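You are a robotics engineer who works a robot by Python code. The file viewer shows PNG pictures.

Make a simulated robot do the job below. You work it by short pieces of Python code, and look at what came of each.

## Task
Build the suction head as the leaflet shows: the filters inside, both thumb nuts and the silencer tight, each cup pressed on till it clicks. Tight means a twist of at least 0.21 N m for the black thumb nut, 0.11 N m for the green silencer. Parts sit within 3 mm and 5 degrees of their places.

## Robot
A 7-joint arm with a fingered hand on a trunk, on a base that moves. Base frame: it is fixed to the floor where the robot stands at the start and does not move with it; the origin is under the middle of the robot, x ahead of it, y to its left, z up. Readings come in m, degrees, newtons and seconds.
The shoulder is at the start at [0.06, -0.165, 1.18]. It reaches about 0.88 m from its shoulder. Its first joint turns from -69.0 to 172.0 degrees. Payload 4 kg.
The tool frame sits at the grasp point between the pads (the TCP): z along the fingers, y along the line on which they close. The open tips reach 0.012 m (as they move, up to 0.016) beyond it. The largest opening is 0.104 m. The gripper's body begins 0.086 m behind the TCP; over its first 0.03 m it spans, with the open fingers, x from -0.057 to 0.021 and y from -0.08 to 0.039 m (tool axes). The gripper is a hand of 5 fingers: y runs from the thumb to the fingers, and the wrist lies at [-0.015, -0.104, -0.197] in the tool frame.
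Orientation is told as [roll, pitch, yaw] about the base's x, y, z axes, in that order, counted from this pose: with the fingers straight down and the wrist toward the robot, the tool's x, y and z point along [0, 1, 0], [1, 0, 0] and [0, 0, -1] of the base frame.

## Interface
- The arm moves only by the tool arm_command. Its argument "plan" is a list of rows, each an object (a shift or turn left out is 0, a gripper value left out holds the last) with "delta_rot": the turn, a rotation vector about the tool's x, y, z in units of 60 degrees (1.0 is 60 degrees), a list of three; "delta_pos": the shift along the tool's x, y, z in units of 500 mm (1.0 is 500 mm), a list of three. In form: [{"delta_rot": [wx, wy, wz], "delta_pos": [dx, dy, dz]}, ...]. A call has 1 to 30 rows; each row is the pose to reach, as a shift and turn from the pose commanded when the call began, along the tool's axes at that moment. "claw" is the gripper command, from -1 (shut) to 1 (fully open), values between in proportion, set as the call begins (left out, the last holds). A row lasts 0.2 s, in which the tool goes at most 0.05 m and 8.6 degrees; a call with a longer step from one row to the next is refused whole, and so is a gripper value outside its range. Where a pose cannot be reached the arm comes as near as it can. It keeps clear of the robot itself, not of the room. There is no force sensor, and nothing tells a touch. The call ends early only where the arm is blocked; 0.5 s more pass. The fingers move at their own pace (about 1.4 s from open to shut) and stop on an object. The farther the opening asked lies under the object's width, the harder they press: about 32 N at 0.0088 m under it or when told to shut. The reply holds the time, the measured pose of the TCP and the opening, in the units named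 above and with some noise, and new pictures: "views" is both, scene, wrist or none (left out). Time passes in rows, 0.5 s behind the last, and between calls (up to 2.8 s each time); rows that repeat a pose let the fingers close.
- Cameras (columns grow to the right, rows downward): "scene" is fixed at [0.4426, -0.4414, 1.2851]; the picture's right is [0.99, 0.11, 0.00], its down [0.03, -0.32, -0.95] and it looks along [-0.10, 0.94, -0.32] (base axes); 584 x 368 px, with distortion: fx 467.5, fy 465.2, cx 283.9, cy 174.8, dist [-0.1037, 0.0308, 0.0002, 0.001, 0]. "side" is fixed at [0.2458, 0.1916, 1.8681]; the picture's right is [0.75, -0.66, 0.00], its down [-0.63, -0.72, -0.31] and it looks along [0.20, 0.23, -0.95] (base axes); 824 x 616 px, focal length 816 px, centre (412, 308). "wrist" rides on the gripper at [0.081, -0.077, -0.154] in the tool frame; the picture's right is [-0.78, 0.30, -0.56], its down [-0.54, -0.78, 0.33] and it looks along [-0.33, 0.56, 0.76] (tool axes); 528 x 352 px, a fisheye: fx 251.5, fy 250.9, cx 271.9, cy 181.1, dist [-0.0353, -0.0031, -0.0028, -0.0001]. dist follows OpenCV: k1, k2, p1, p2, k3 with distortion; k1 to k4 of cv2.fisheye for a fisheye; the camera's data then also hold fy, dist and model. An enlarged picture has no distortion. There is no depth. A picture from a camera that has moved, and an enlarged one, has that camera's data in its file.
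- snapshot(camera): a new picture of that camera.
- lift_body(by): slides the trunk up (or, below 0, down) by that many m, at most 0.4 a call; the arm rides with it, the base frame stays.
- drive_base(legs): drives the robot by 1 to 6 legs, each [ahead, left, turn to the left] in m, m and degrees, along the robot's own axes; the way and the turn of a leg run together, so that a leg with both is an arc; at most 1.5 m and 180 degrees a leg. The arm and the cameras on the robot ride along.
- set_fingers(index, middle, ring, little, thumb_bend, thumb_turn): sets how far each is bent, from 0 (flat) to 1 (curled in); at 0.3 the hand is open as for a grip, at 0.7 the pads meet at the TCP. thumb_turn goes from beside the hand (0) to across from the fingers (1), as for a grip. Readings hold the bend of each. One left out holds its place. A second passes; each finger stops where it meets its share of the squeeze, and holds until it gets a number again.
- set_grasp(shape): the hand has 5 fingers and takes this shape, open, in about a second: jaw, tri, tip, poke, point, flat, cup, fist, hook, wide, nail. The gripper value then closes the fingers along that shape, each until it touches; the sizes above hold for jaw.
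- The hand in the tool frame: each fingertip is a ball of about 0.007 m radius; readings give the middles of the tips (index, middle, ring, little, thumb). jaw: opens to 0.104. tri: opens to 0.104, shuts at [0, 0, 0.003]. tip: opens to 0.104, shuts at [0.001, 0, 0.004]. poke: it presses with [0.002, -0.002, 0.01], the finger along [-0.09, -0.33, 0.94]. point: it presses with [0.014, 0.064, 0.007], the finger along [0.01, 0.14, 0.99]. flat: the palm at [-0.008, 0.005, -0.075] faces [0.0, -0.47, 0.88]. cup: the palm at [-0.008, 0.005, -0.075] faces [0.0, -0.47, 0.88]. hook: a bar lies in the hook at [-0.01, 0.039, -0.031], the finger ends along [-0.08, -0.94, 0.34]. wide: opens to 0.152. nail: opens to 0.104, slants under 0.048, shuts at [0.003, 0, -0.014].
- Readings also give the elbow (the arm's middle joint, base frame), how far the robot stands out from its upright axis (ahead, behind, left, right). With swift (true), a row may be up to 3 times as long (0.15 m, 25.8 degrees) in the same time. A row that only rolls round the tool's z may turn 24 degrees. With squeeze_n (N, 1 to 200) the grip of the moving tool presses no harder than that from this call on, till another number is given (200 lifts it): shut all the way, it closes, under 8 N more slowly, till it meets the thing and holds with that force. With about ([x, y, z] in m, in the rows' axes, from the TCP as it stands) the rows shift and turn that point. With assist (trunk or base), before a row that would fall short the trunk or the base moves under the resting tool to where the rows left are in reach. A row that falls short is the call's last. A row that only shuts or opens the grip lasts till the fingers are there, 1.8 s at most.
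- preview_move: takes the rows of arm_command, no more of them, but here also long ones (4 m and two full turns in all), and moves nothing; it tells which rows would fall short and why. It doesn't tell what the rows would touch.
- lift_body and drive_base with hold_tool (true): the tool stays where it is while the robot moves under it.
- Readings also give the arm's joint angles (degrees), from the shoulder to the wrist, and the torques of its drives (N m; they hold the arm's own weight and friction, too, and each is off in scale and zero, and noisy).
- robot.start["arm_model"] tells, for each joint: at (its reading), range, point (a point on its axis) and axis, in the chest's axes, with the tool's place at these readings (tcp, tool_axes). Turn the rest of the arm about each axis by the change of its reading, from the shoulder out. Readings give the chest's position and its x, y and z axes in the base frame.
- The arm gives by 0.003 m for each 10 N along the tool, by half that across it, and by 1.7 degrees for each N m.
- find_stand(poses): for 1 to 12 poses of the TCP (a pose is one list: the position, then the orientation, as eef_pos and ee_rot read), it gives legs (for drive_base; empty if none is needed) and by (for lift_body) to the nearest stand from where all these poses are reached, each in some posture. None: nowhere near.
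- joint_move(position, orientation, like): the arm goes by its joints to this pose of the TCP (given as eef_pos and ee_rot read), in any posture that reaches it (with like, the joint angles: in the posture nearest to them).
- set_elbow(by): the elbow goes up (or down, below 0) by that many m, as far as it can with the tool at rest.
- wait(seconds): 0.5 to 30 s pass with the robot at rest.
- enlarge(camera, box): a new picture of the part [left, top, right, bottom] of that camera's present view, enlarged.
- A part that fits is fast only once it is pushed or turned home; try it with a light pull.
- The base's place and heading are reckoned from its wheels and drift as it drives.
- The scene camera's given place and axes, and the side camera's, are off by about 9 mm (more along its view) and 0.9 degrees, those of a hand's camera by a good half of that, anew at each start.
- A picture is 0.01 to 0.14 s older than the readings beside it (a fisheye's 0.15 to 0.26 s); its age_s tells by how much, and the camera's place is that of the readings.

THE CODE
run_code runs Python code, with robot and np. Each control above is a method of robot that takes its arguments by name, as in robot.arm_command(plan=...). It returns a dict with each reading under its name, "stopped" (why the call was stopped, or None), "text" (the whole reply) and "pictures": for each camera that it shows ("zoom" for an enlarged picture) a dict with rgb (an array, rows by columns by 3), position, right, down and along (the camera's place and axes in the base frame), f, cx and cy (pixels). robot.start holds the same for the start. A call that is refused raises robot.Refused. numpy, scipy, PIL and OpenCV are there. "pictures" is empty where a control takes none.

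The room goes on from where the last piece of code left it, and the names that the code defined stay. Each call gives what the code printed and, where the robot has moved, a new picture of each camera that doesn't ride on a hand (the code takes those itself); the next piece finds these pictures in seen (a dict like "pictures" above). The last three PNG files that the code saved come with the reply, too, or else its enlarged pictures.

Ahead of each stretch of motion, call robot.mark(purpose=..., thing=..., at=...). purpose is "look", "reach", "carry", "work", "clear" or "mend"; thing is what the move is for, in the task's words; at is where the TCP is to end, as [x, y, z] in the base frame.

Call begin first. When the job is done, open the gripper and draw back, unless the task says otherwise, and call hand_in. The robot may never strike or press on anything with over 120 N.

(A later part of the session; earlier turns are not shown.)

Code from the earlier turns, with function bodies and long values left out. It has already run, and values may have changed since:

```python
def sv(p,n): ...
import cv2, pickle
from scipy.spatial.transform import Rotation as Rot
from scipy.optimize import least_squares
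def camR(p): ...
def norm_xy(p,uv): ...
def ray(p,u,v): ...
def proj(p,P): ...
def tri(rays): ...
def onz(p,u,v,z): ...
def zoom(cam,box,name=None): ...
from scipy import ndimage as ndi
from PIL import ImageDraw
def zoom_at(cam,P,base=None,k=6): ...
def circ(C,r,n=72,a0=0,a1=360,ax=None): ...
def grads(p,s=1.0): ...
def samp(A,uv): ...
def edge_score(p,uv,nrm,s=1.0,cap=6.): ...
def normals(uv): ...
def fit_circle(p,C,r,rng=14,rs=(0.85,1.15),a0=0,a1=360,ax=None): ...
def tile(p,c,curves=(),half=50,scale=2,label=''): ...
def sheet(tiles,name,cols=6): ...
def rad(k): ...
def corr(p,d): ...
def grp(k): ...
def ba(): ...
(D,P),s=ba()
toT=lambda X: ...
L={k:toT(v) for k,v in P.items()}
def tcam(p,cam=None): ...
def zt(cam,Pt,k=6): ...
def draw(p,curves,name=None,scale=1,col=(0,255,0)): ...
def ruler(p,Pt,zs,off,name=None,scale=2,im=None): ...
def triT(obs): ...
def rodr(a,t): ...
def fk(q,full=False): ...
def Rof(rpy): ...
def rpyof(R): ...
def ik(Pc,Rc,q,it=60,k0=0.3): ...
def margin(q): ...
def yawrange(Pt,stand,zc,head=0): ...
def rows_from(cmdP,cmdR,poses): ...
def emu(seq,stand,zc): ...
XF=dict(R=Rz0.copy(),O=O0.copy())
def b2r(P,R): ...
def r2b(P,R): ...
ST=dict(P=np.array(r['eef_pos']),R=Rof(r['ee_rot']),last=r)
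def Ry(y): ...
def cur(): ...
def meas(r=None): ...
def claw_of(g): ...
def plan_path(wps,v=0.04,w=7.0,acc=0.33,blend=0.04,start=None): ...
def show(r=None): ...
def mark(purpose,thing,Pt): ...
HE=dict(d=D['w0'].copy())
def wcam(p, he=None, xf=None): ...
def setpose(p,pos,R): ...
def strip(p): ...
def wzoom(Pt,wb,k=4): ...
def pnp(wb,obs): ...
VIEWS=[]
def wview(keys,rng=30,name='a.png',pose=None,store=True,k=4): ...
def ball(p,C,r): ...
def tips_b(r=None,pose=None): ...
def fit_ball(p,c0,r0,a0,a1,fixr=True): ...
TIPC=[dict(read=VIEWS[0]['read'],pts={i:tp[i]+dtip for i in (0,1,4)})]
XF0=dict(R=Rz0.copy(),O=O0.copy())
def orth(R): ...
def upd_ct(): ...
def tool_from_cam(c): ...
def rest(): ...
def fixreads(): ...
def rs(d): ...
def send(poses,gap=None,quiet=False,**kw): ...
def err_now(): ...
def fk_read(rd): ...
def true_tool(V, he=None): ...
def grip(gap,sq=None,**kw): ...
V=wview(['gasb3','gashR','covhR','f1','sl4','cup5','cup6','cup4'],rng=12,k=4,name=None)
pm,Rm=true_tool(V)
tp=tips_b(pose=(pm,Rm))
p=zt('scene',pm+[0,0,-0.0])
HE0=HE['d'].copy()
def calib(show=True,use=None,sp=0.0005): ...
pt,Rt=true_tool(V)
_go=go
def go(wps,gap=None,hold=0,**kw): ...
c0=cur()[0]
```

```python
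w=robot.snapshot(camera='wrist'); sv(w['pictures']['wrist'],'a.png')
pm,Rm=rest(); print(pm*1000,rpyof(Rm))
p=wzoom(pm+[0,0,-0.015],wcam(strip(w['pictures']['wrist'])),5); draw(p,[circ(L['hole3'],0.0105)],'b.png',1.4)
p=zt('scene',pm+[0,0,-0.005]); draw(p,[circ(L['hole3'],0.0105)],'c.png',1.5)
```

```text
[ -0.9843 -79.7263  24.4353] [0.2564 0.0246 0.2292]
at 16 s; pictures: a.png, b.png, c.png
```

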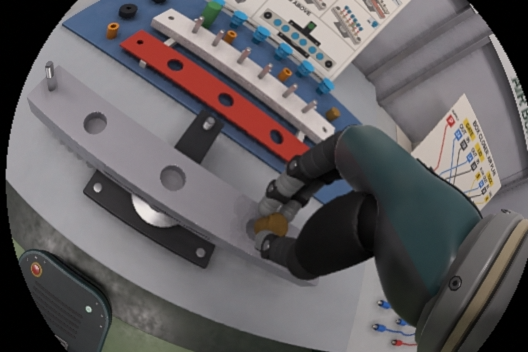

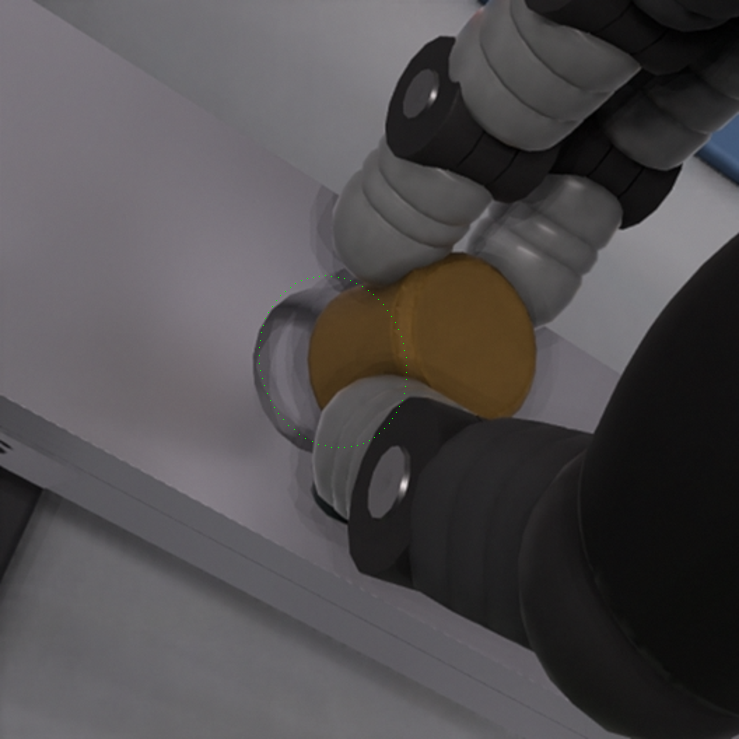

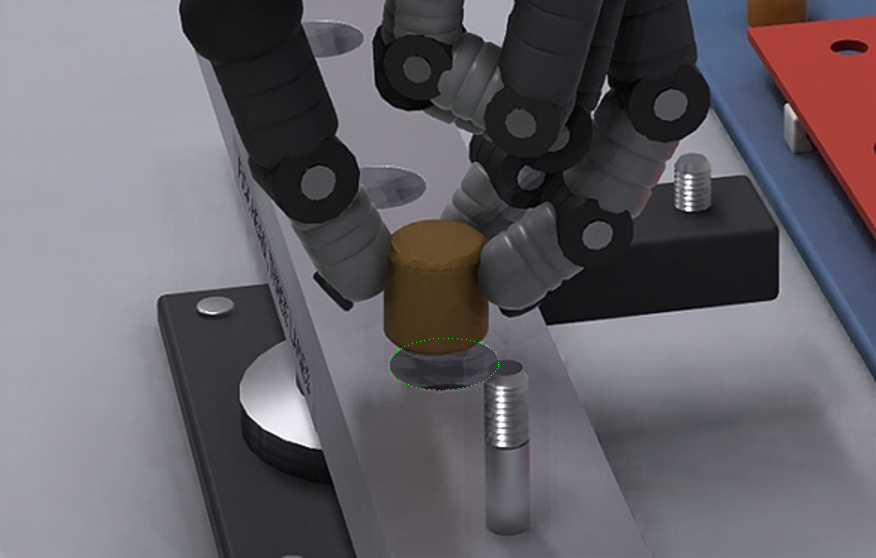

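```python
from scipy.spatial import ConvexHull
def chroma(p,kind):
    im=ndi.gaussian_filter(np.asarray(p['rgb'],float),(0.7,0.7,0)); R_,G_,B_=im[...,0],im[...,1],im[...,2]; s=R_+G_+B_+15
    if kind in('filter','sleeve'): return (R_-B_)/s
    if kind=='cup': return (B_+G_-2*R_)/s
    if kind=='sil': return (2*G_-R_-B_)/s
    if kind=='gasket': return (R_-G_)/s
THR=dict(filter=0.16,sleeve=0.2,cup=0.45,sil=0.18,gasket=0.15)
def contour(p,kind,near,thr=None,refine=True):
    m=chroma(p,kind); mk=(m>(thr or THR[kind])).astype(np.uint8)
    mk=cv2.morphologyEx(mk,cv2.MORPH_OPEN,np.ones((3,3),np.uint8))
    n,lab,st,cen=cv2.connectedComponentsWithStats(mk)
    hull=np.zeros_like(mk); cv2.fillConvexPoly(hull,cv2.convexHull(np.round(near).astype(np.int32)),1)
    keep=[i for i in range(1,n) if st[i,4]>30 and (hull[lab==i].mean()>0.4)]
    mk=np.isin(lab,keep).astype(np.uint8); mk=ndi.binary_fill_holes(mk).astype(np.uint8)
    cs=cv2.findContours(mk,cv2.RETR_EXTERNAL,cv2.CHAIN_APPROX_NONE)[0]
    uv=np.vstack([c[:,0,:] for c in cs]).astype(float)
    sm=ndi.gaussian_filter(mk.astype(float),2); gy,gx=np.gradient(sm); ii=uv.astype(int); nr=-np.stack([gx[ii[:,1],ii[:,0]],gy[ii[:,1],ii[:,0]]],1); nr/=np.linalg.norm(nr,axis=1,keepdims=True)+1e-9
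    if refine:
        ts=np.arange(-3,3.01,0.25); gx,gy=grads(p,0.8)
        g=np.array([np.linalg.norm(samp(gx,uv+t*nr)*nr[:,:1]+samp(gy,uv+t*nr)*nr[:,1:],axis=1) for t in ts])
        uv=uv+ts[g.argmax(0)][:,None]*nr
    return uv,nr
PROF=dict(filter=[(0.0082,0),(0.0095,0.0007),(0.01,0.002),(0.01,0.018),(0.0095,0.0193),(0.0082,0.02)],sleeve=[(0.008,0),(0.008,0.018)])
def axis_of(x): return Rot.from_rotvec([x[3],x[4],0]).apply([0,0,1.])
def sil_hull(p,x,prof):
    a=axis_of(x); pts=np.vstack([circ(x[:3]+a*z,r,48,ax=a) for r,z in prof]); uv=proj(p,pts); return ConvexHull(uv),uv
def fit_body(pics,kind,x0,prof=None,thr=None,name='a.png',tilt_sig=3.0,iters=(6,2,0.8),parts=None):
    parts=parts or [prof or PROF[kind]]; x=np.array(x0,float)
    C=[]
    for p in pics:
        near=np.vstack([sil_hull(p,x,pr)[1] for pr in parts]); C.append(contour(p,kind,near,thr))
    def dist(x):
        out=[]
        for p,(uv,nr) in zip(pics,C):
            ds=[];cs=[]
            for pr in parts:
                H,_=sil_hull(p,x,pr); dd=uv@H.equations[:,:2].T+H.equations[:,2]; j=dd.argmax(1); ds.append(dd.max(1)); cs.append((H.equations[j,:2]*nr).sum(1))
            ds=np.array(ds);cs=np.array(cs); j=ds.argmin(0); ar=np.arange(len(uv)); out.append((ds[j,ar],cs[j,ar]))
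        return out
    for s in iters:
        for rep in range(2):
            W=[np.where(c>0.9,1,0)*np.where(d>0,1/(1+(d/(2*s))**2),1/(1+(d/s)**2)**2) for d,c in dist(x)]
            f=lambda x:np.concatenate([np.sqrt(w)*d/3 for w,(d,c) in zip(W,dist(x))]+[(x[3:5]-np.array(x0)[3:5])/np.radians(tilt_sig)*0.3])
            sol=least_squares(f,x,x_scale=[1e-3]*3+[0.02]*2,diff_step=None); x=sol.x
    cov=np.linalg.inv(sol.jac.T@sol.jac)*0.3**2
    if name:
        T=[]
        for p,(uv,nr),w in zip(pics,C,W):
            cur_=[]
            for pr in parts:
                H,u=sil_hull(p,x,pr); v=u[H.vertices]; cur_+= [np.vstack([np.linspace(v[i],v[(i+1)%len(v)],max(2,int(np.linalg.norm(v[i]-v[(i+1)%len(v)])/2))) for i in range(len(v))])]
            al=np.vstack(cur_); c=(al.min(0)+al.max(0))/2; h=int(np.ptp(al,axis=0).max()/2+30); sc=400/(2*h)
            im=tile(p,c,cur_,half=h,scale=sc).resize((400,400)); d=ImageDraw.Draw(im); l,t=int(round(c[0]-h)),int(round(c[1]-h))
            for (u_,v_),w_ in zip(uv[::2],w[::2]):
                if w_>0.3: d.point(((u_-l+.5)*sc-.5,(v_-t+.5)*sc-.5),fill=(255,0,0))
            T.append(im)
        sheet(T,name,len(T))
    print('body bottom',np.round(x[:3]*1000,2),'tilt',np.round(np.degrees(x[3:5]),2),'sd',np.round(np.sqrt(np.diag(cov))*[1000,1000,1000,57.3,57.3],2))
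    return x
V=wview(['hole1','hole2','gashL','gasb1','gasb2','gasb3','covhL','sl4','nutB'],rng=16,k=4,name='b.png'); fixreads(); calib()
pt,Rt=true_tool(V); print('tool',pt*1000,rpyof(Rt))
x0=np.concatenate([pt+[0,-0.0012,-0.0185],[0,0]])
pics=[wzoom(x0[:3]+[0,0,0.01],V['pose'],6),zt('scene',x0[:3]+[0,0,0.01])]
x=fit_body(pics,'filter',x0)
print('in tool',Rt.T@(x[:3]-pt)*1000)
```

```text
pnp shift [ 1.2  -2.03 -3.15] [ 0.036 -0.009 -0.129] res {'hole1': 0.09, 'hole2': 0.26, 'gashL': 0.18, 'gasb1': 0.03, 'gasb2': 0.06, 'gasb3': 0.06, 'covhL': 0.05, 'sl4': 0.05, 'nutB': 0.29}
XF [-1.83  0.83 -7.73] [-0.03  -0.068  0.072] HE [-3.19  3.25  5.63] [0.116 0.109 0.232]
 view 0 [ 0.19 -0.38 -1.59] [-0.053 -0.013  0.076]
 view 1 [-0.19  0.37  1.72] [ 0.023 -0.02  -0.049]
tool [ -1.251  -78.6096  27.976 ] [0.3347 0.0878 0.021 ]
body bottom [ -1.84 -80.82   8.57] tilt [8.64 7.49] sd [0.05 0.05 0.03 0.29 0.27]
in tool [-2.3256 -0.5572 19.3983]
at 16 s; pictures: b.png, a.png
```

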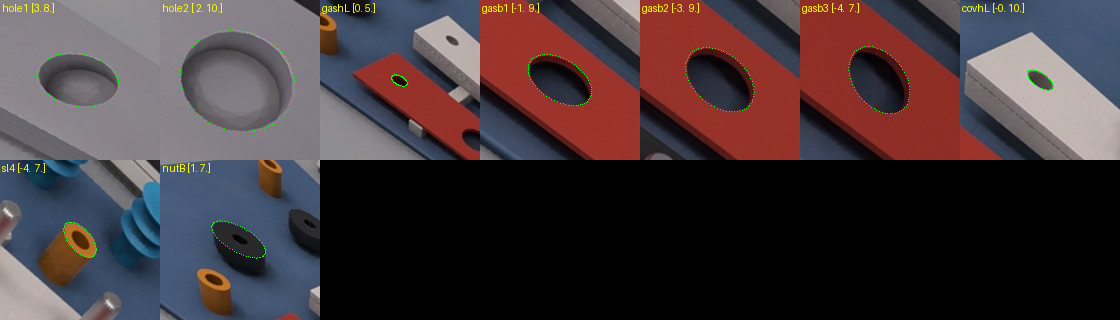

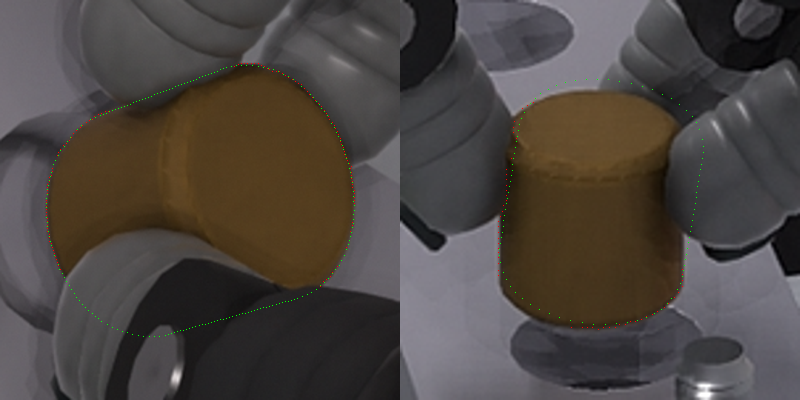

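```python
print(len(plan_path([(c0+[0,0,0.085],0),([0,-0.0785,0.06],0),([0,-0.0785,0.026],0)],acc=0.25,blend=0.05,start=(c0,Ry(0)))), pics[0]['age_s'],pics[1]['age_s'])
xf0=np.concatenate([L['f2'][:2],[-0.056,0,0]])
fit_body([zt('side',L['f2']),zt('scene',L['f2'])],'filter',xf0,name='a.png')
xs=fit_body(pics,'filter',np.array([-0.0015,-0.080,0.008,0,0]),name='b.png',tilt_sig=0.01)
xs=fit_body(pics[1:],'filter',np.array([-0.0015,-0.080,0.008,0,0]),name='c.png',tilt_sig=1)
```

```text
11 0.198 0.091
body bottom [ 246.17 -245.47  -55.72] tilt [0.39 1.31] sd [0.05 0.04 0.04 0.17 0.2 ]
body bottom [ -0.39 -82.12   8.37] tilt [0.01 0.  ] sd [0.03 0.02 0.04 0.01 0.01]
body bottom [ -1.45 -79.81   6.47] tilt [1.44 0.79] sd [0.28 1.6  0.78 0.6  0.51]
at 16 s; pictures: a.png, b.png, c.png
```

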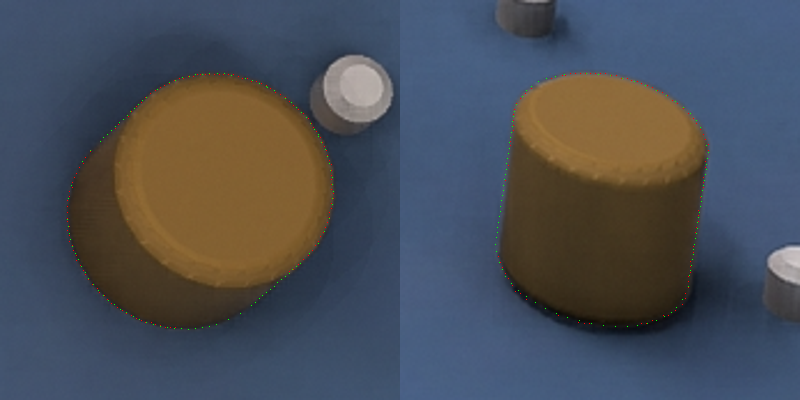

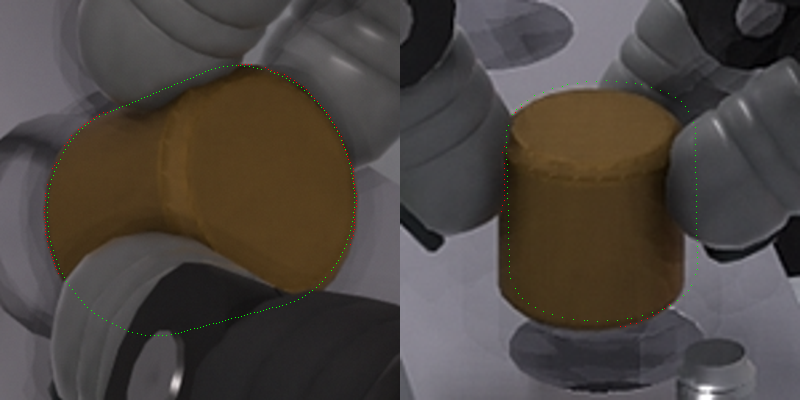

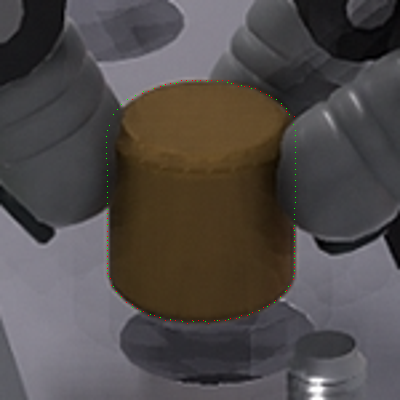

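```python
def settle(s=0.5):
    r=robot.wait(seconds=s); ST['last']=r; return r
VIEWS.pop(); calib(show=False)
print(meas()[0]*1000,rest()[0]*1000)
r=settle(); print(r['time'],meas()[0]*1000,rest()[0]*1000)
V=wview(['hole1','hole2','gashL','gasb1','gasb2','gasb3','covhL','sl4'],rng=12,k=4,name=None); fixreads(); calib()
pt,Rt=true_tool(V); print('tool',pt*1000,rpyof(Rt),'cmd',cur()[0]*1000)
x0=np.concatenate([pt+[0,-0.0012,-0.0185],[0,0]])
pics=[wzoom(x0[:3]+[0,0,0.01],V['pose'],6),zt('scene',x0[:3]+[0,0,0.01])]
x=fit_body(pics,'filter',x0)
print('in tool',Rt.T@(x[:3]-pt)*1000)
```

```text
[ -0.6966 -80.0032  26.0746] [ -0.9843 -79.7263  24.4353]
16.6 [ -0.6028 -80.0374  26.2746] [ -0.8713 -79.8626  24.7018]
pnp shift [-1.31 -0.82  0.47] [ 0.015 -0.006 -0.05 ] res {'hole1': 0.01, 'hole2': 0.02, 'gashL': 0.05, 'gasb1': 0.02, 'gasb2': 0.04, 'gasb3': 0.03, 'covhL': 0.04, 'sl4': 0.02}
XF [-2.28  0.96 -5.37] [0.058 0.047 0.102] HE [-3.19  3.26  5.65] [0.147 0.235 0.28 ]
 view 0 [-0.04 -0.33  0.34] [-0.027 -0.006  0.045]
 view 1 [ 0.04  0.33 -0.33] [ 0.014 -0.001 -0.006]
tool [ -0.5492 -78.8842  23.9627] [0.2486 0.0039 0.0287] cmd [  0.2823 -77.8532  25.5882]
body bottom [ -1.13 -80.49   6.68] tilt [ 1.77 -0.32] sd [0.05 0.03 0.02 0.19 0.24]
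in tool [-1.6817 -0.577  17.2785]
at 17 s; pictures: scene, side, a.png
```

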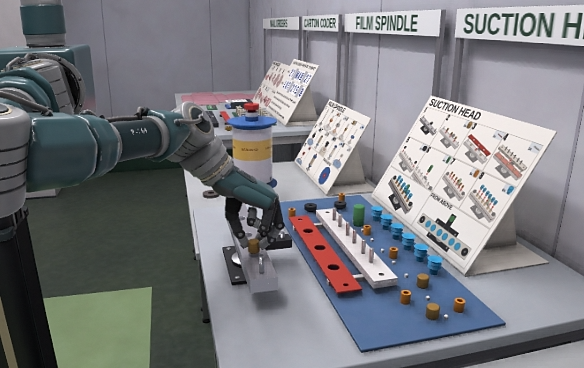

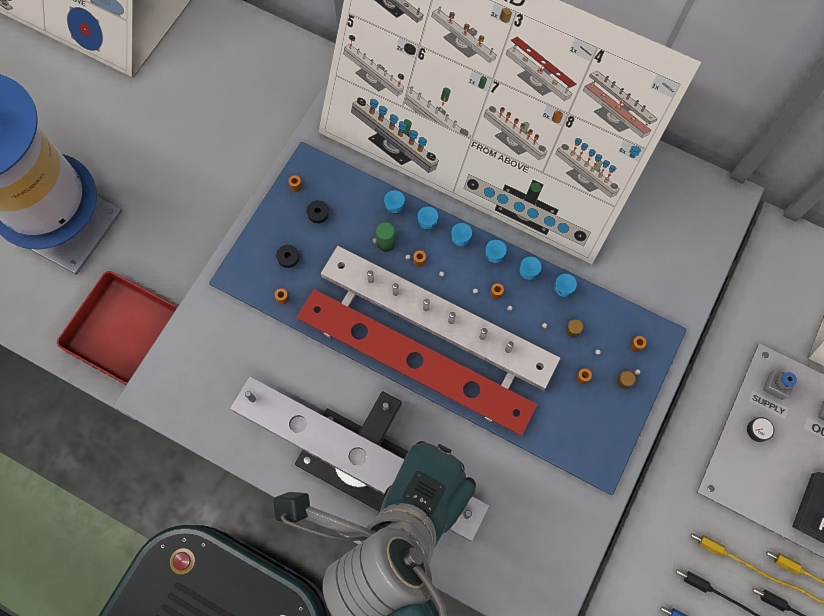

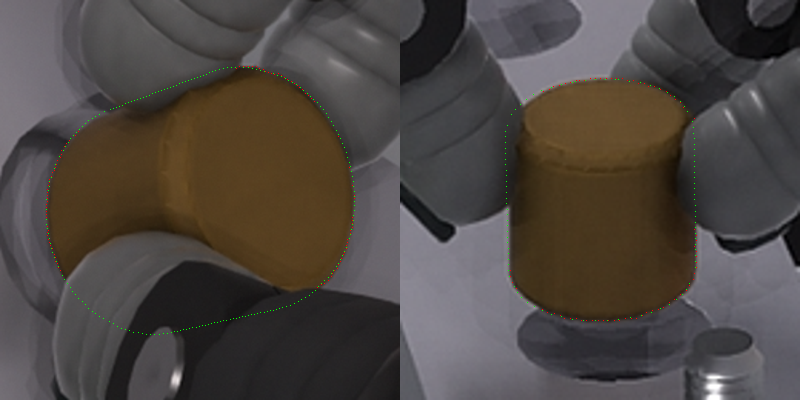

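```python
def rel(steps,**kw):
    c,R=cur(); return send([(c+np.array(s)/1000.,R) for s in steps],**kw)
a0=rest()[0]; m0=meas()[0]
dx,dy=1.13,0.49
r=rel([[dx,dy,-2],[dx,dy,-5],[dx,dy,-8.5],[dx,dy,-11.5]])
print('moved',(rest()[0]-a0)*1000,(meas()[0]-m0)*1000,r['joint torques'])
p=zt('scene',[0,-0.08,0.015]); draw(p,[circ(L['hole3'],0.0105)],'c.png',1.5)
```

```text
t17.7 cmd [  1.4 -77.4  14.1] [-0.  -0.  -0.2] meas-cmd [-0.4 -0.2  0.7] [ 0.18 -0.02  0.03] gap 0.0121 q [99.0, 86.9, -113.8, 142.9, 43.8, -63.0, 67.9] chest z 1.1826
    cam-derived - cmd [-0.5  0.7 -1. ] [0.33 0.09 0.1 ]
moved [  1.4752   2.5199 -11.1583] [  1.3339   1.8448 -11.1008] [5.4, -2.56, 4.8, 1.53, -0.72, 0.46, 0.04]
at 18 s; pictures: scene, side, c.png
```

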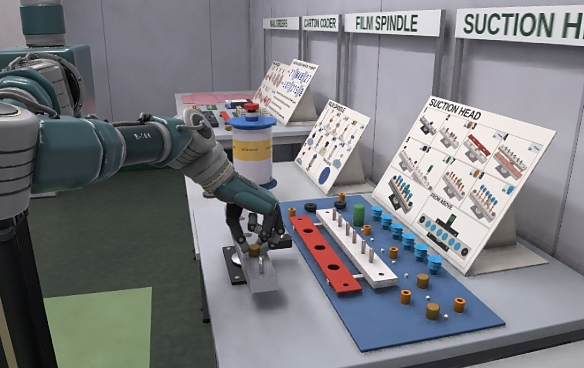

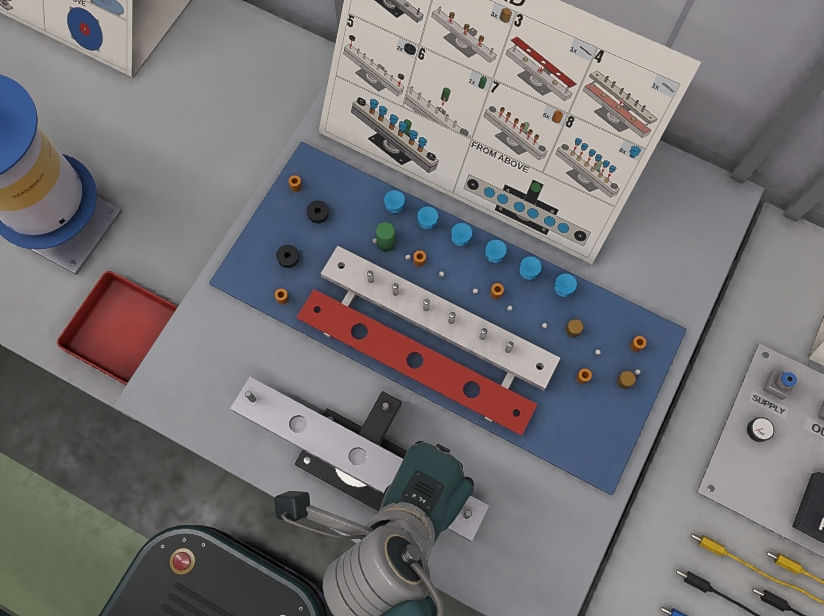

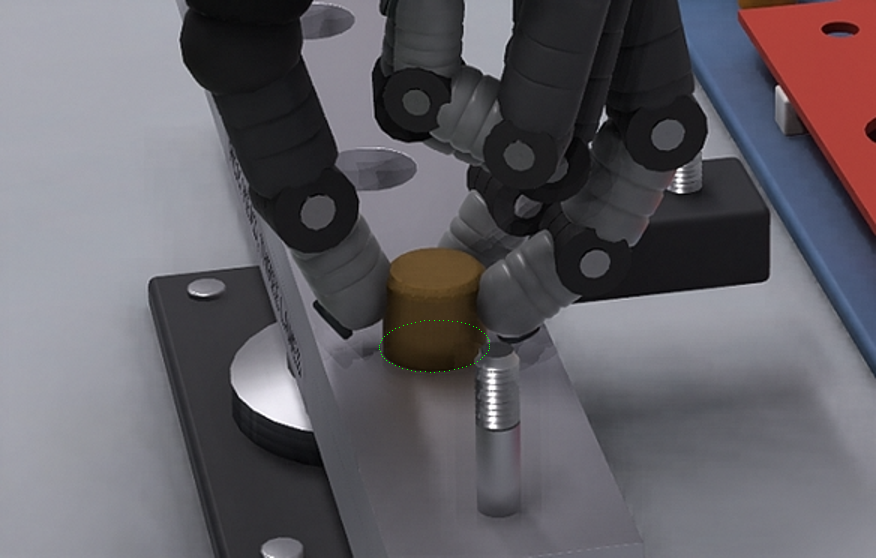

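```python
mark('clear','filter',cur()[0])
r=grip(0.034)
V=wview(['hole1','hole2','gashL','gasb1','gasb2','gasb3','covhL','sl4'],rng=10,k=4,name=None); fixreads(); calib()
pt,Rt=true_tool(V); print('tool',pt*1000,rpyof(Rt),'true-cmd',(pt-cur()[0])*1000,'true-eef',(pt-meas()[0])*1000)
p=zt('scene',[0,-0.08,0.015]); draw(p,[circ(L['hole3'],0.0105),circ(L['hole3']+[0,0,0.01],0.0082)],'c.png',1.5)
```

```text
t19.4 gap 0.0351 bend [0.57, 0.57, 0.96, 0.96, 0.56, 1.0] tips [[9.1, 24.1, 3.2], [-9.0, 23.6, 4.2], [-0.9, -25.1, 2.9]]
pnp shift [0.34 0.41 0.04] [-0.084 -0.044  0.074] res {'hole1': 0.04, 'hole2': 0.01, 'gashL': 0.09, 'gasb1': 0.05, 'gasb2': 0.12, 'gasb3': 0.11, 'covhL': 0.04, 'sl4': 0.04}
XF [-2.19  1.13 -5.39] [0.056 0.043 0.064] HE [-3.19  3.26  5.64] [0.139 0.207 0.275]
 view 0 [-0.13 -0.23  0.29] [-0.012  0.013  0.015]
 view 1 [ 0.04  0.56 -0.4 ] [ 0.029  0.018 -0.036]
 view 2 [ 0.09 -0.28  0.11] [-0.035 -0.045  0.059]
tool [  1.1543 -76.8322  12.7379] [0.275  0.0202 0.028 ] true-cmd [-0.2159  0.699  -1.367 ] true-eef [-0.0098  0.6334 -1.5413]
at 19 s; pictures: scene, side, c.png
```

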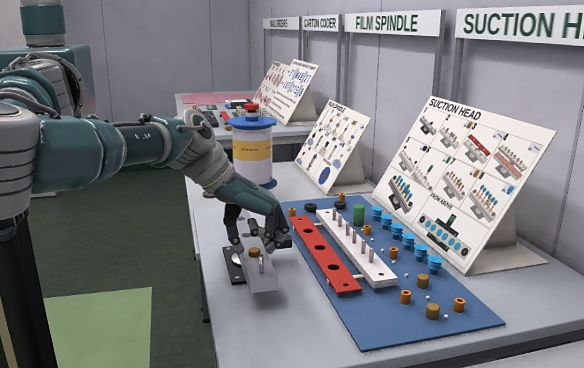

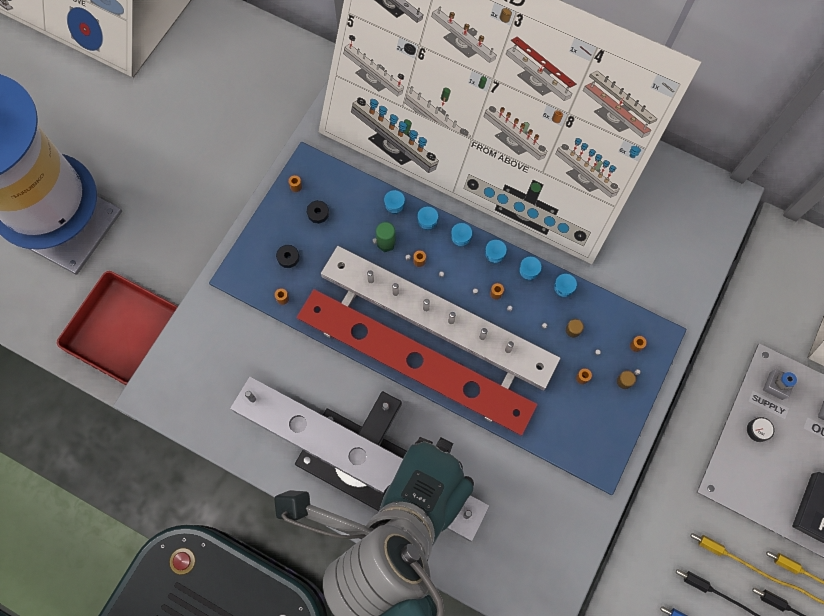

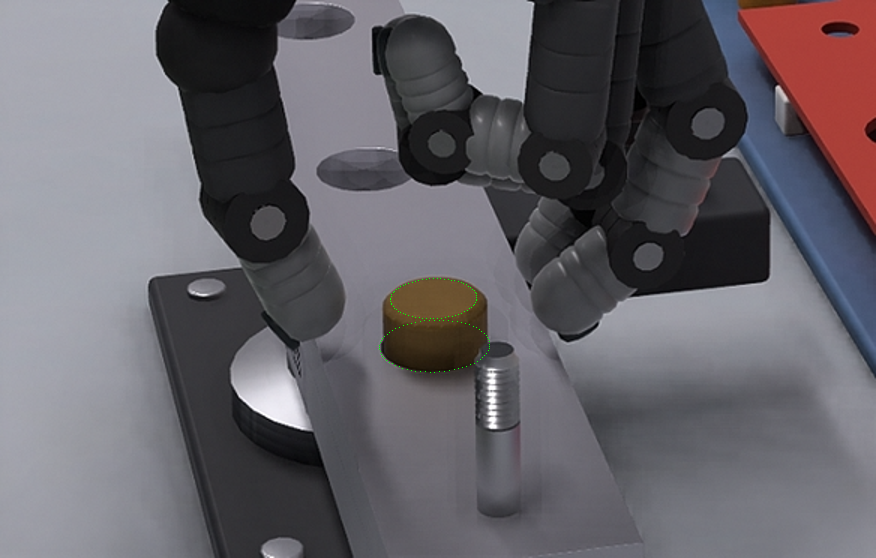

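```python
def prev(seq,dz=0,dx=0):
    poses=[b2r(np.array(p,float)-[dx,0,dz],Ry(y)) for p,y in seq]
    return robot.preview_move(plan=rows_from(ST['P'],ST['R'],poses))['text'].split('fingertips at')[0].strip()
print(r2b(ST['last']['chest position'],np.eye(3))[0])
def iks(seq,dz=0,dx=0):
    rd=ST['last']; C=orth(np.array(rd['chest axes']).T); q=np.radians(rd['joint angles']); out=[]
    for p,y in seq:
        P_,R_=b2r(np.array(p,float)-[dx,0,dz],Ry(y)); q,e=ik(C.T@(P_-rd['chest position']),C.T@R_,q,80); out.append((int(np.degrees(q[3])),round(margin(q)),round(e*1000,1)))
    return out
near=[([0,y,z],0) for y in (-0.06,0,0.06) for z in (0.012,0.06,0.10)]
far=[([0.1,0,0.1],0),([0.297,-0.24,-0.04],0),([0.1,0,0.1],0),([0.32,0.125,-0.04],0),([0.285,0.259,-0.04],0),([0.263,0.211,-0.04],0)]
for dz in (0,0.06,0.10,0.14):
    print(dz,'near:',prev(near,dz),iks(near,dz)); print('    far:',prev(far,dz),iks(far,dz))
```

```text
[-0.389   0.1591  0.2709]
0 near: would fall short: row 2, 3, 4, 5, 6, 7, 8, 9 (row 2: joint 4 at its end (1 is at the shoulder); short by 0.037 m and 0.0 degrees; the last pose is in reach with the trunk moved by -0.05 m; with assist the robot looks for a place from which the rows are in reach) [(143, 0, np.float64(0.0)), (144, 0, np.float64(12.9)), (144, 0, np.float64(9.8)), (144, 0, np.float64(18.0)), (144, 0, np.float64(34.7)), (144, 0, np.float64(31.2)), (144, 0, np.float64(5.3)), (144, 0, np.float64(21.8)), (144, 0, np.float64(18.9))]
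    far: every row is in reach [(127, 16, np.float64(0.0)), (60, 58, np.float64(0.0)), (127, 16, np.float64(0.0)), (67, 43, np.float64(0.0)), (64, 28, np.float64(0.0)), (76, 38, np.float64(0.0))]
0.06 near: would fall short: row 3, 4, 5, 6, 7, 9 (row 3: joint 4 at its end (1 is at the shoulder); short by 0.018 m and 0.0 degrees; the last pose is in reach with the trunk moved by 0.05 m; with assist the robot looks for a place from which the rows are in reach) [(139, 4, np.float64(0.0)), (143, 1, np.float64(0.0)), (144, 0, np.float64(8.6)), (141, 3, np.float64(0.0)), (144, 0, np.float64(10.2)), (144, 0, np.float64(30.5)), (140, 4, np.float64(0.0)), (143, 0, np.float64(0.0)), (144, 0, np.float64(17.6))]
    far: every row is in reach [(127, 17, np.float64(0.0)), (54, 53, np.float64(0.0)), (127, 17, np.float64(0.0)), (62, 41, np.float64(0.0)), (58, 26, np.float64(0.0)), (72, 36, np.float64(0.0))]
0.1 near: would fall short: row 6, 9 (row 6: joint 4 at its end (1 is at the shoulder); short by 0.017 m and 0.0 degrees; the last pose is in reach with the trunk moved by 0.05 m; with assist the robot looks for a place from which the rows are in reach) [(135, 8, np.float64(0.0)), (140, 4, np.float64(0.0)), (143, 1, np.float64(0.0)), (137, 7, np.float64(0.0)), (141, 2, np.float64(0.0)), (144, 0, np.float64(10.2)), (136, 8, np.float64(0.0)), (141, 3, np.float64(0.0)), (143, 0, np.float64(0.0))]
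    far: every row is in reach [(126, 18, np.float64(0.0)), (48, 47, np.float64(0.0)), (126, 18, np.float64(0.0)), (57, 39, np.float64(0.0)), (53, 24, np.float64(0.0)), (67, 34, np.float64(0.0))]
0.14 near: every row is in reach [(131, 13, np.float64(0.0)), (136, 7, np.float64(0.0)), (140, 4, np.float64(0.0)), (132, 12, np.float64(0.0)), (138, 6, np.float64(0.0)), (141, 2, np.float64(0.0)), (131, 12, np.float64(0.0)), (137, 7, np.float64(0.0)), (141, 3, np.float64(0.0))]
    far: every row is in reach [(123, 20, np.float64(0.0)), (40, 39, np.float64(0.0)), (123, 20, np.float64(0.0)), (50, 36, np.float64(0.0)), (45, 21, np.float64(0.0)), (61, 32, np.float64(0.0))]
at 19 s; pictures: scene, side
```

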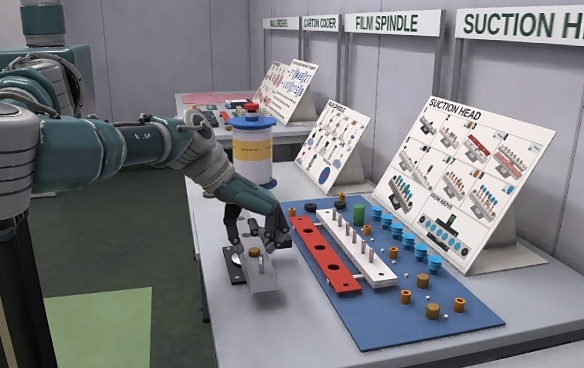

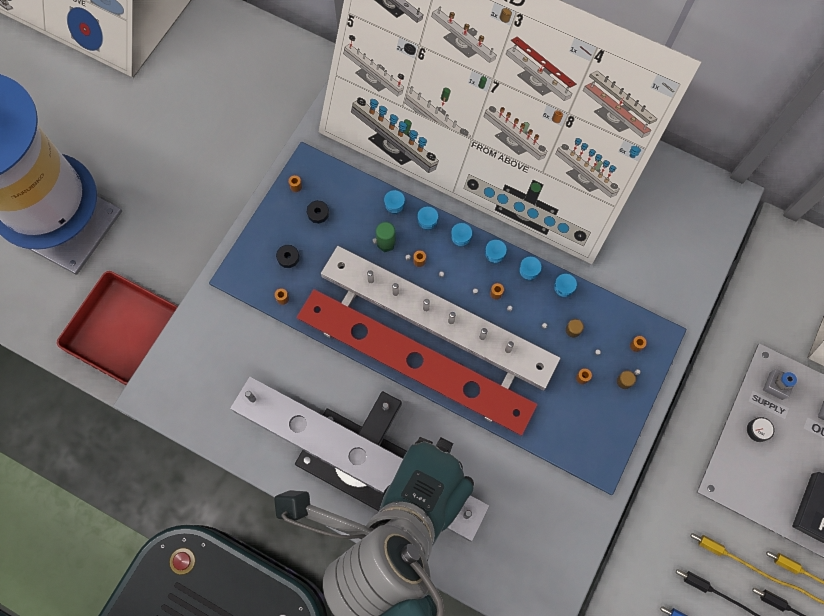

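```python
import inspect
def plan_path(wps,v=0.04,w=7.0,acc=0.33,blend=0.04,start=None,dec=None):
    dec=dec or acc
    P0,R0=start or cur(); Ps=[P0]+[np.array(p,float) for p,_ in wps]; Rs=[R0]+[Ry(y) for _,y in wps]
    dense=[]; n=len(Ps)-1
    def at(s):
        i=min(int(s),n-1); f=s-i
        return Ps[i]+(Ps[i+1]-Ps[i])*f, Rot.from_rotvec(Rot.from_matrix(Rs[i+1]@Rs[i].T).as_rotvec()*f).as_matrix()@Rs[i]
    ln=[max(np.linalg.norm(Ps[i+1]-Ps[i]),1e-6) for i in range(n)]
    bl=[blend]*(n-1) if np.isscalar(blend) else list(blend)
    b=[0]+[min(bl[i-1],(0.8 if i==1 else 0.48)*ln[i-1],(0.8 if i==n-1 else 0.48)*ln[i]) for i in range(1,n)]+[0]
    for i in range(n):
        for s in np.linspace(i+b[i]/ln[i],i+1-b[i+1]/ln[i],40): dense.append(at(s))
        if i<n-1 and b[i+1]>0:
            s0,s1=i+1-b[i+1]/ln[i],i+1+b[i+1]/ln[i+1]; A,Bp,C=at(s0)[0],Ps[i+1],at(s1)[0]
            for f in np.linspace(0,1,22)[1:-1]:
                dense.append(((1-f)**2*A+2*f*(1-f)*Bp+f*f*C, at(s0+(s1-s0)*f)[1]))
    c=[0]
    for (p,R),(p2,R2) in zip(dense[:-1],dense[1:]):
        c.append(c[-1]+max(np.linalg.norm(p2-p)/v,np.degrees(Rot.from_matrix(R2@R.T).magnitude())/w)+1e-9)
    c=np.array(c); Tt=c[-1]; N=1
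    while True:
        st=np.array([min(1,acc*(k+1),dec*(N-k)**1.3) for k in range(N)])
        if st.sum()>=Tt: break
        N+=1
    ss=np.cumsum(st)/st.sum()*Tt; out=[]
    for s in ss:
        j=min(np.searchsorted(c,s),len(c)-1); j=max(j,1); f=np.clip((s-c[j-1])/(c[j]-c[j-1]),0,1)
        (p,R),(p2,R2)=dense[j-1],dense[j]
        out.append((p+(p2-p)*f,Rot.from_rotvec(Rot.from_matrix(R2@R.T).as_rotvec()*f).as_matrix()@R))
    out[-1]=(Ps[-1],Rs[-1]); return out
def go(wps,gap=None,v=0.04,w=7.0,acc=0.3,dec=0.08,blend=0.04,**kw):
    return send(plan_path(wps,v,w,acc,blend,dec=dec),gap,**kw)
E=np.array([-0.0004,0.0004,-0.0012]); ER=Rot.from_rotvec(np.radians([0.25,0.02,0.2])).as_matrix()
def aim(Pobj,yaw,off):
    # command that puts tool point off at Pobj
    R=Ry(yaw); return np.array(Pobj,float)-R@np.array(off,float)-E, ER.T@R
mark('clear','filter',cur()[0]+[0,0,0.15])
z0=ST['last']['chest position'][2]; m0=meas()[0]
r=robot.lift_body(by=0.15); ST['last']=r; print(r['chest position'],z0,(meas()[0]-m0)*1000); ST['P']=ST['P']+[0,0,0.15]
pg,Rg=aim([L['f2'][0],L['f2'][1],-0.056],0,[-0.0013,-0.0003,0.018])
mark('reach','filter',pg)
r=go([(pg+[0,0,0.085],Rg),(pg,Rg)],blend=0.05)
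```

```text
[-0.1315, 0.345, 1.332] 1.1826 [  0.2764  -0.5298 150.2008]
t25.9 cmd [ 247.  -244.7  -36.8] [-0.2 -0.  -0.2] meas-cmd [1.6 0.6 0.4] [ 0.49 -0.12  0.08] gap 0.0351 q [75.8, 52.0, -117.0, 59.7, 90.8, -15.9, 15.9] chest z 1.3293
    cam-derived - cmd [1.2 2.3 0.1] [ 0.63 -0.02  0.21]
at 26 s; pictures: scene, side
```

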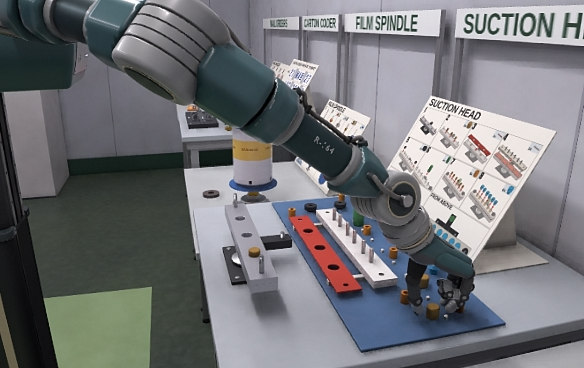

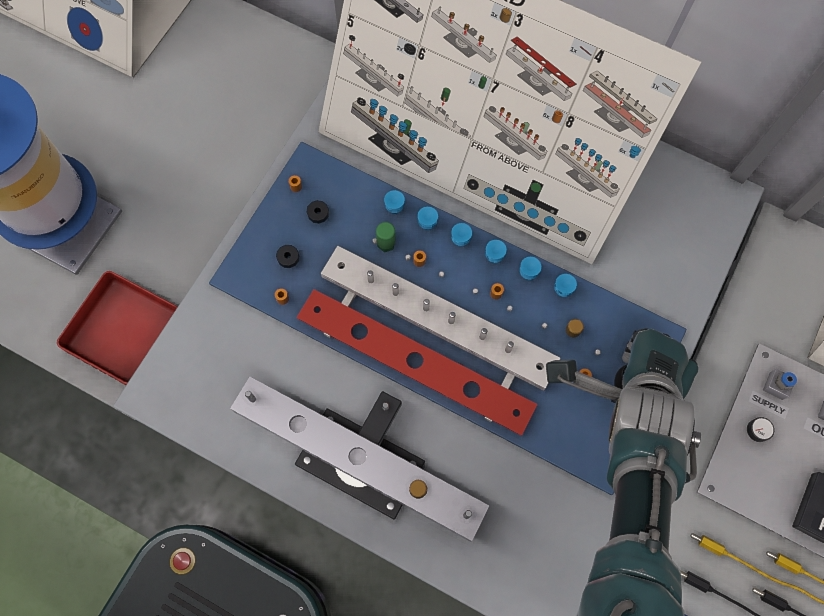

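```python
def visible(keys,wb,skip=()):
    out=[]
    for k in keys:
        if k in skip: continue
        u,v=proj(wb,L[k])[0]; d=L[k]-wb['position']; ang=np.degrees(np.arccos(d@wb['along']/np.linalg.norm(d)))
        # left of the fingers, in the picture, seen steeply enough
        lim=np.interp(v,[0,100,140,175,200,352],[400,340,280,245,232,225])
        if 22<u<lim-8 and 18<v<335 and ang<57 and -d[2]/np.linalg.norm(d)>0.4: out.append(k)
    return out
LM=['hole1','hole2','gashL','gashR','gasb1','gasb2','gasb3','covhL','covhR','sl1','sl2','sl3','sl4','sl5','sl6']+['cup%d'%i for i in range(1,7)]
def locate(skip=(),name=None,rng=12,nmax=9,verbose=True):
    wb=wcam(strip(robot.snapshot(camera='wrist')['pictures']['wrist']))
    ks=visible(LM,wb,skip); ks=sorted(ks,key=lambda k:np.linalg.norm(L[k]-wb['position']))[:nmax]
    V=wview(ks,rng=rng,k=4,name=name,store=False)
    for _ in range(3):
        e=np.linalg.norm(V['e'],axis=1)
        if e.max()<0.25 or len(e)<=4: break
        j=e.argmax(); print(' drop',V['keys'].pop(j)); V['obs'].pop(j); V['pose'],d,V['e']=pnp(wb,V['obs'])
    VIEWS.append(V); fixreads(); pt,Rt=true_tool(V); V['tool']=(pt,Rt)
    pc,Rc=cur()
    print('tool',np.round(pt*1000,2),np.round(rpyof(Rt),2),'true-cmd',np.round((pt-pc)*1000,2),np.round(np.degrees(Rot.from_matrix(Rt@Rc.T).as_rotvec()),2),'true-eef',np.round((pt-meas()[0])*1000,2),'true-cam',np.round((pt-rest()[0])*1000,2),'maxres %.2f'%np.linalg.norm(V['e'],axis=1).max())
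    return V
settle(); V=locate(name='b.png'); pt,Rt=V['tool']
print('filter in tool',Rt.T@(np.array([L['f2'][0],L['f2'][1],-0.056])-pt)*1000)
```

```text
pnp shift [0.76 1.55 0.76] [-0.02  -0.133  0.025] res {'covhR': 0.02, 'gashR': 0.04, 'sl5': 0.02, 'cup6': 0.03, 'sl4': 0.04, 'cup5': 0.04}
tool [ 247.67 -244.24  -37.58] [ 0.26 -0.05  0.02] true-cmd [ 0.63  0.48 -0.78] [ 0.51 -0.03  0.22] true-eef [-0.78 -0.4  -0.81] true-cam [-0.38 -1.98 -0.41] maxres 0.04
filter in tool [-1.4662 -1.3437 18.4139]
at 26 s; pictures: scene, side, b.png
```

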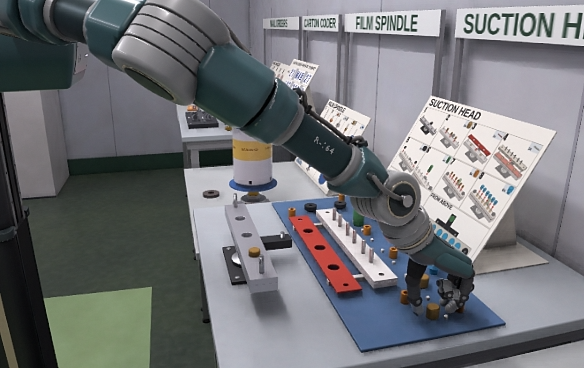

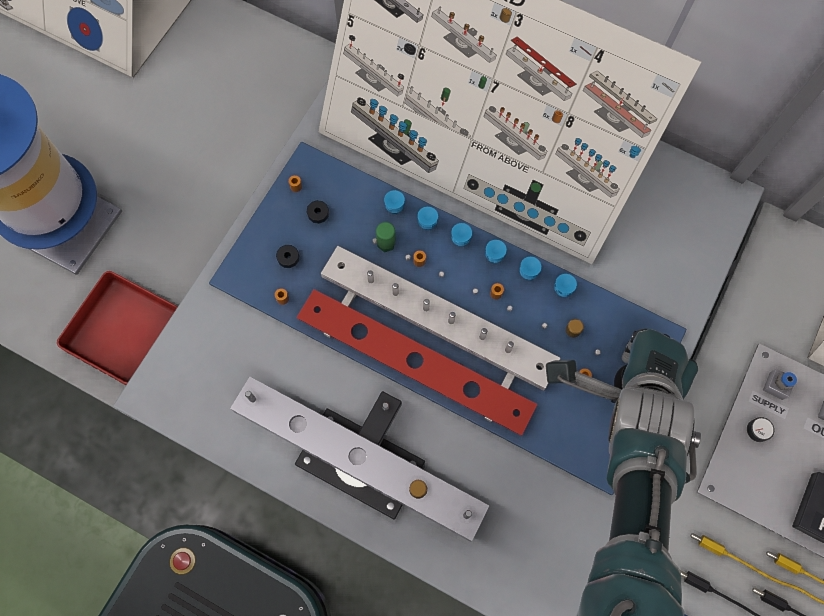

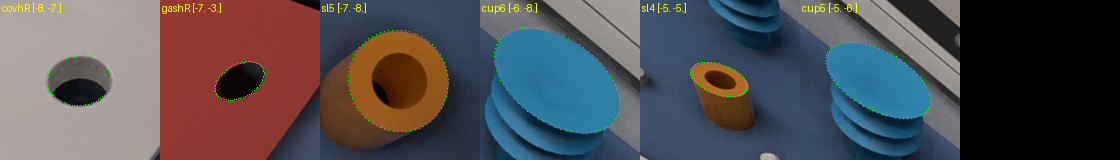

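```python
E=np.array([0.0002,0.0005,-0.001])
def held(V,kind,off,h,name='a.png',**kw):
    pt,Rt=V['tool']; x0=np.concatenate([pt+Rt@np.array(off),[0,0]]); c=x0[:3]+[0,0,h/2]
    x=fit_body([wzoom(c,V['pose'],6),zt('scene',c)],kind,x0,name=name,**kw); o=Rt.T@(x[:3]-pt); print('in tool',np.round(o*1000,2)); return x,o
r=grip(0.0,12)
OFF=np.array([-0.0016,-0.0007,0.0178])
pp,Rp=aim([0,0,0.005],0,OFF); mark('carry','filter',pp-[0,0,0.01])
c0=cur()[0]
r=go([([c0[0],c0[1],0.05],Rp),(pp+[0,0,0.04],Rp),(pp,Rp)],blend=[0.05,0.03]); settle()
V=locate(skip=['hole2']); x,o=held(V,'filter',OFF,0.02)
```

```text
t27.9 gap 0.0145 bend [0.68, 0.66, 0.95, 0.96, 0.61, 1.0] tips [[9.8, 9.1, 3.8], [-9.2, 13.0, 3.2], [0.1, -19.7, 3.3]]
t32.2 cmd [ 0.5  1.1 23.8] [-0.2 -0.  -0.2] meas-cmd [2.1 0.2 0. ] [ 0.49 -0.02  0.08] gap 0.012 q [71.9, 61.8, -116.4, 132.8, 11.8, -66.5, 97.5] chest z 1.3329
    cam-derived - cmd [ 0.   0.7 -1.3] [0.49 0.1  0.38]
pnp shift [ 0.05 -1.07  0.59] [ 0.035 -0.02  -0.181] res {'hole1': 0.05, 'gasb1': 0.01, 'gashL': 0.09, 'sl2': 0.03, 'covhL': 0.0, 'sl3': 0.02, 'sl4': 0.03, 'cup2': 0.11, 'cup1': 0.07}
tool [ 1.61  2.   22.48] [0.3  0.01 0.  ] true-cmd [ 1.11  0.9  -1.32] [0.55 0.03 0.2 ] true-eef [-1.02  0.82 -1.42] true-cam [ 1.06  0.32 -0.11] maxres 0.11
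body bottom [-0.17 -0.34  3.96] tilt [1.15 1.24] sd [0.05 0.04 0.03 0.2  0.25]
in tool [-2.43 -1.77 18.51]
at 33 s; pictures: scene, side, a.png
```

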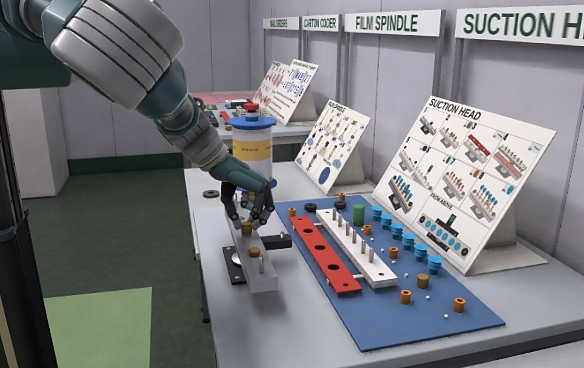

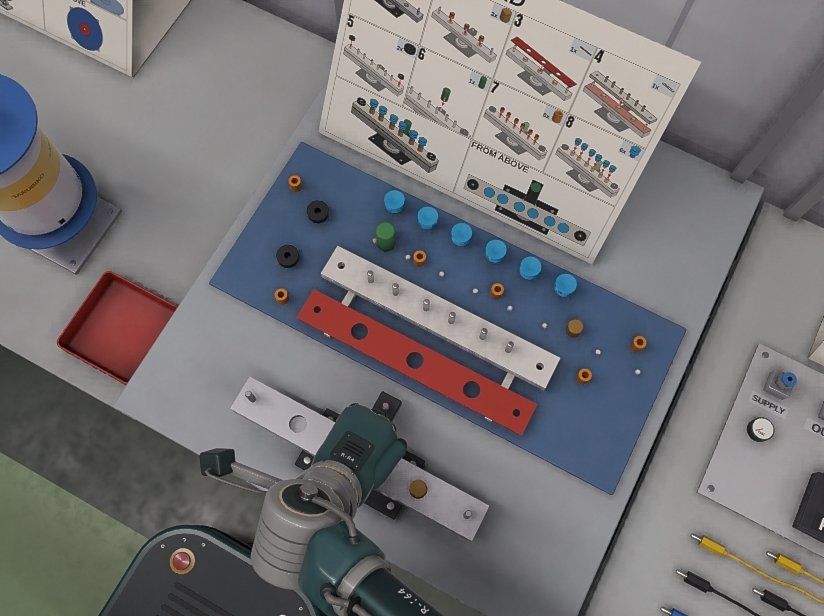

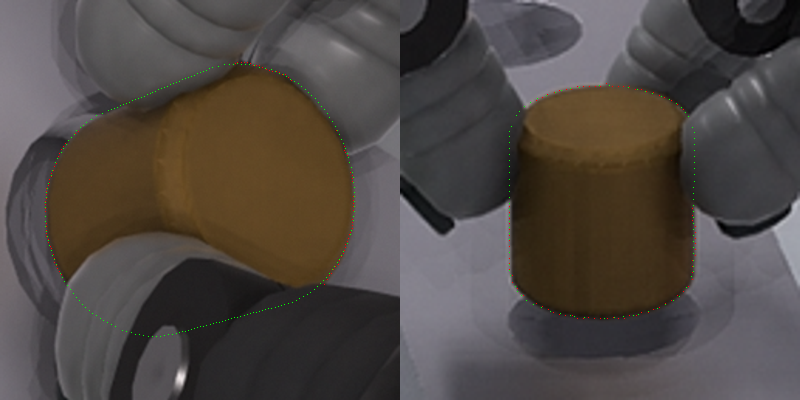

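```python
ER=Rot.from_rotvec(np.radians([0.52,0.0,0.2])).as_matrix(); E=np.array([0.0008,0.0007,-0.001])
dx,dy=0.17,0.34
r=rel([[dx,dy,-2],[dx,dy,-5],[dx,dy,-8],[dx,dy,-10]])
mark('clear','filter',cur()[0]); r=grip(0.033)
p=zt('scene',[0,0,0.015]); draw(p,[circ(L['hole2'],0.0105),circ(L['hole2']+[0,0,0.01],0.0082)],'c.png',1.3)
pg,Rg=aim([L['f1'][0],L['f1'][1],-0.056],-12,[-0.0015,-0.0005,0.018])
mark('reach','filter',pg)
c0,R0_=cur()
r=go([(c0+[0,0,0.045],R0_),(pg+[0,0,0.09],Rg),(pg,Rg)],blend=[0.03,0.05]); settle()
V=locate(); pt,Rt=V['tool']
print('filter in tool',Rt.T@(np.array([L['f1'][0],L['f1'][1],-0.056])-pt)*1000)
```

```text
t33.8 cmd [ 0.7  1.4 13.8] [-0.2 -0.  -0.2] meas-cmd [ 1.4 -0.7  0.4] [ 0.49 -0.12  0.08] gap 0.0108 q [72.2, 60.9, -118.3, 131.8, 10.4, -65.9, 99.1] chest z 1.3323
    cam-derived - cmd [-0.1  1.1 -1.2] [ 0.53 -0.    0.27]
t35.4 gap 0.0326 bend [0.57, 0.57, 0.96, 0.97, 0.57, 1.0] tips [[9.3, 22.7, 3.6], [-8.4, 23.7, 4.0], [-0.6, -24.9, 2.4]]
t39.1 cmd [ 277.5 -159.4  -37. ] [ -0.5  -0.1 -12.2] meas-cmd [1.2 0.9 1.3] [ 0.13 -0.18  0.08] gap 0.0326 q [75.2, 43.4, -113.6, 64.2, 51.7, -29.7, 66.6] chest z 1.3333
    cam-derived - cmd [0.5 1.8 0.4] [ 0.3  -0.09  0.32]
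pnp shift [-1.05  0.48  1.34] [-0.036 -0.033 -0.03 ] res {'sl4': 0.0, 'cup5': 0.05, 'cup4': 0.05, 'cup6': 0.01, 'cup3': 0.02}
tool [ 278.29 -159.11  -37.45] [ -0.26  -0.16 -11.91] true-cmd [ 0.79  0.27 -0.45] [ 0.24 -0.1   0.29] true-eef [-1.08  0.52 -1.62] true-cam [ 0.2   0.04 -1.69] maxres 0.05
filter in tool [-0.9973 -0.6323 18.5576]
at 40 s; pictures: scene, side, c.png
```

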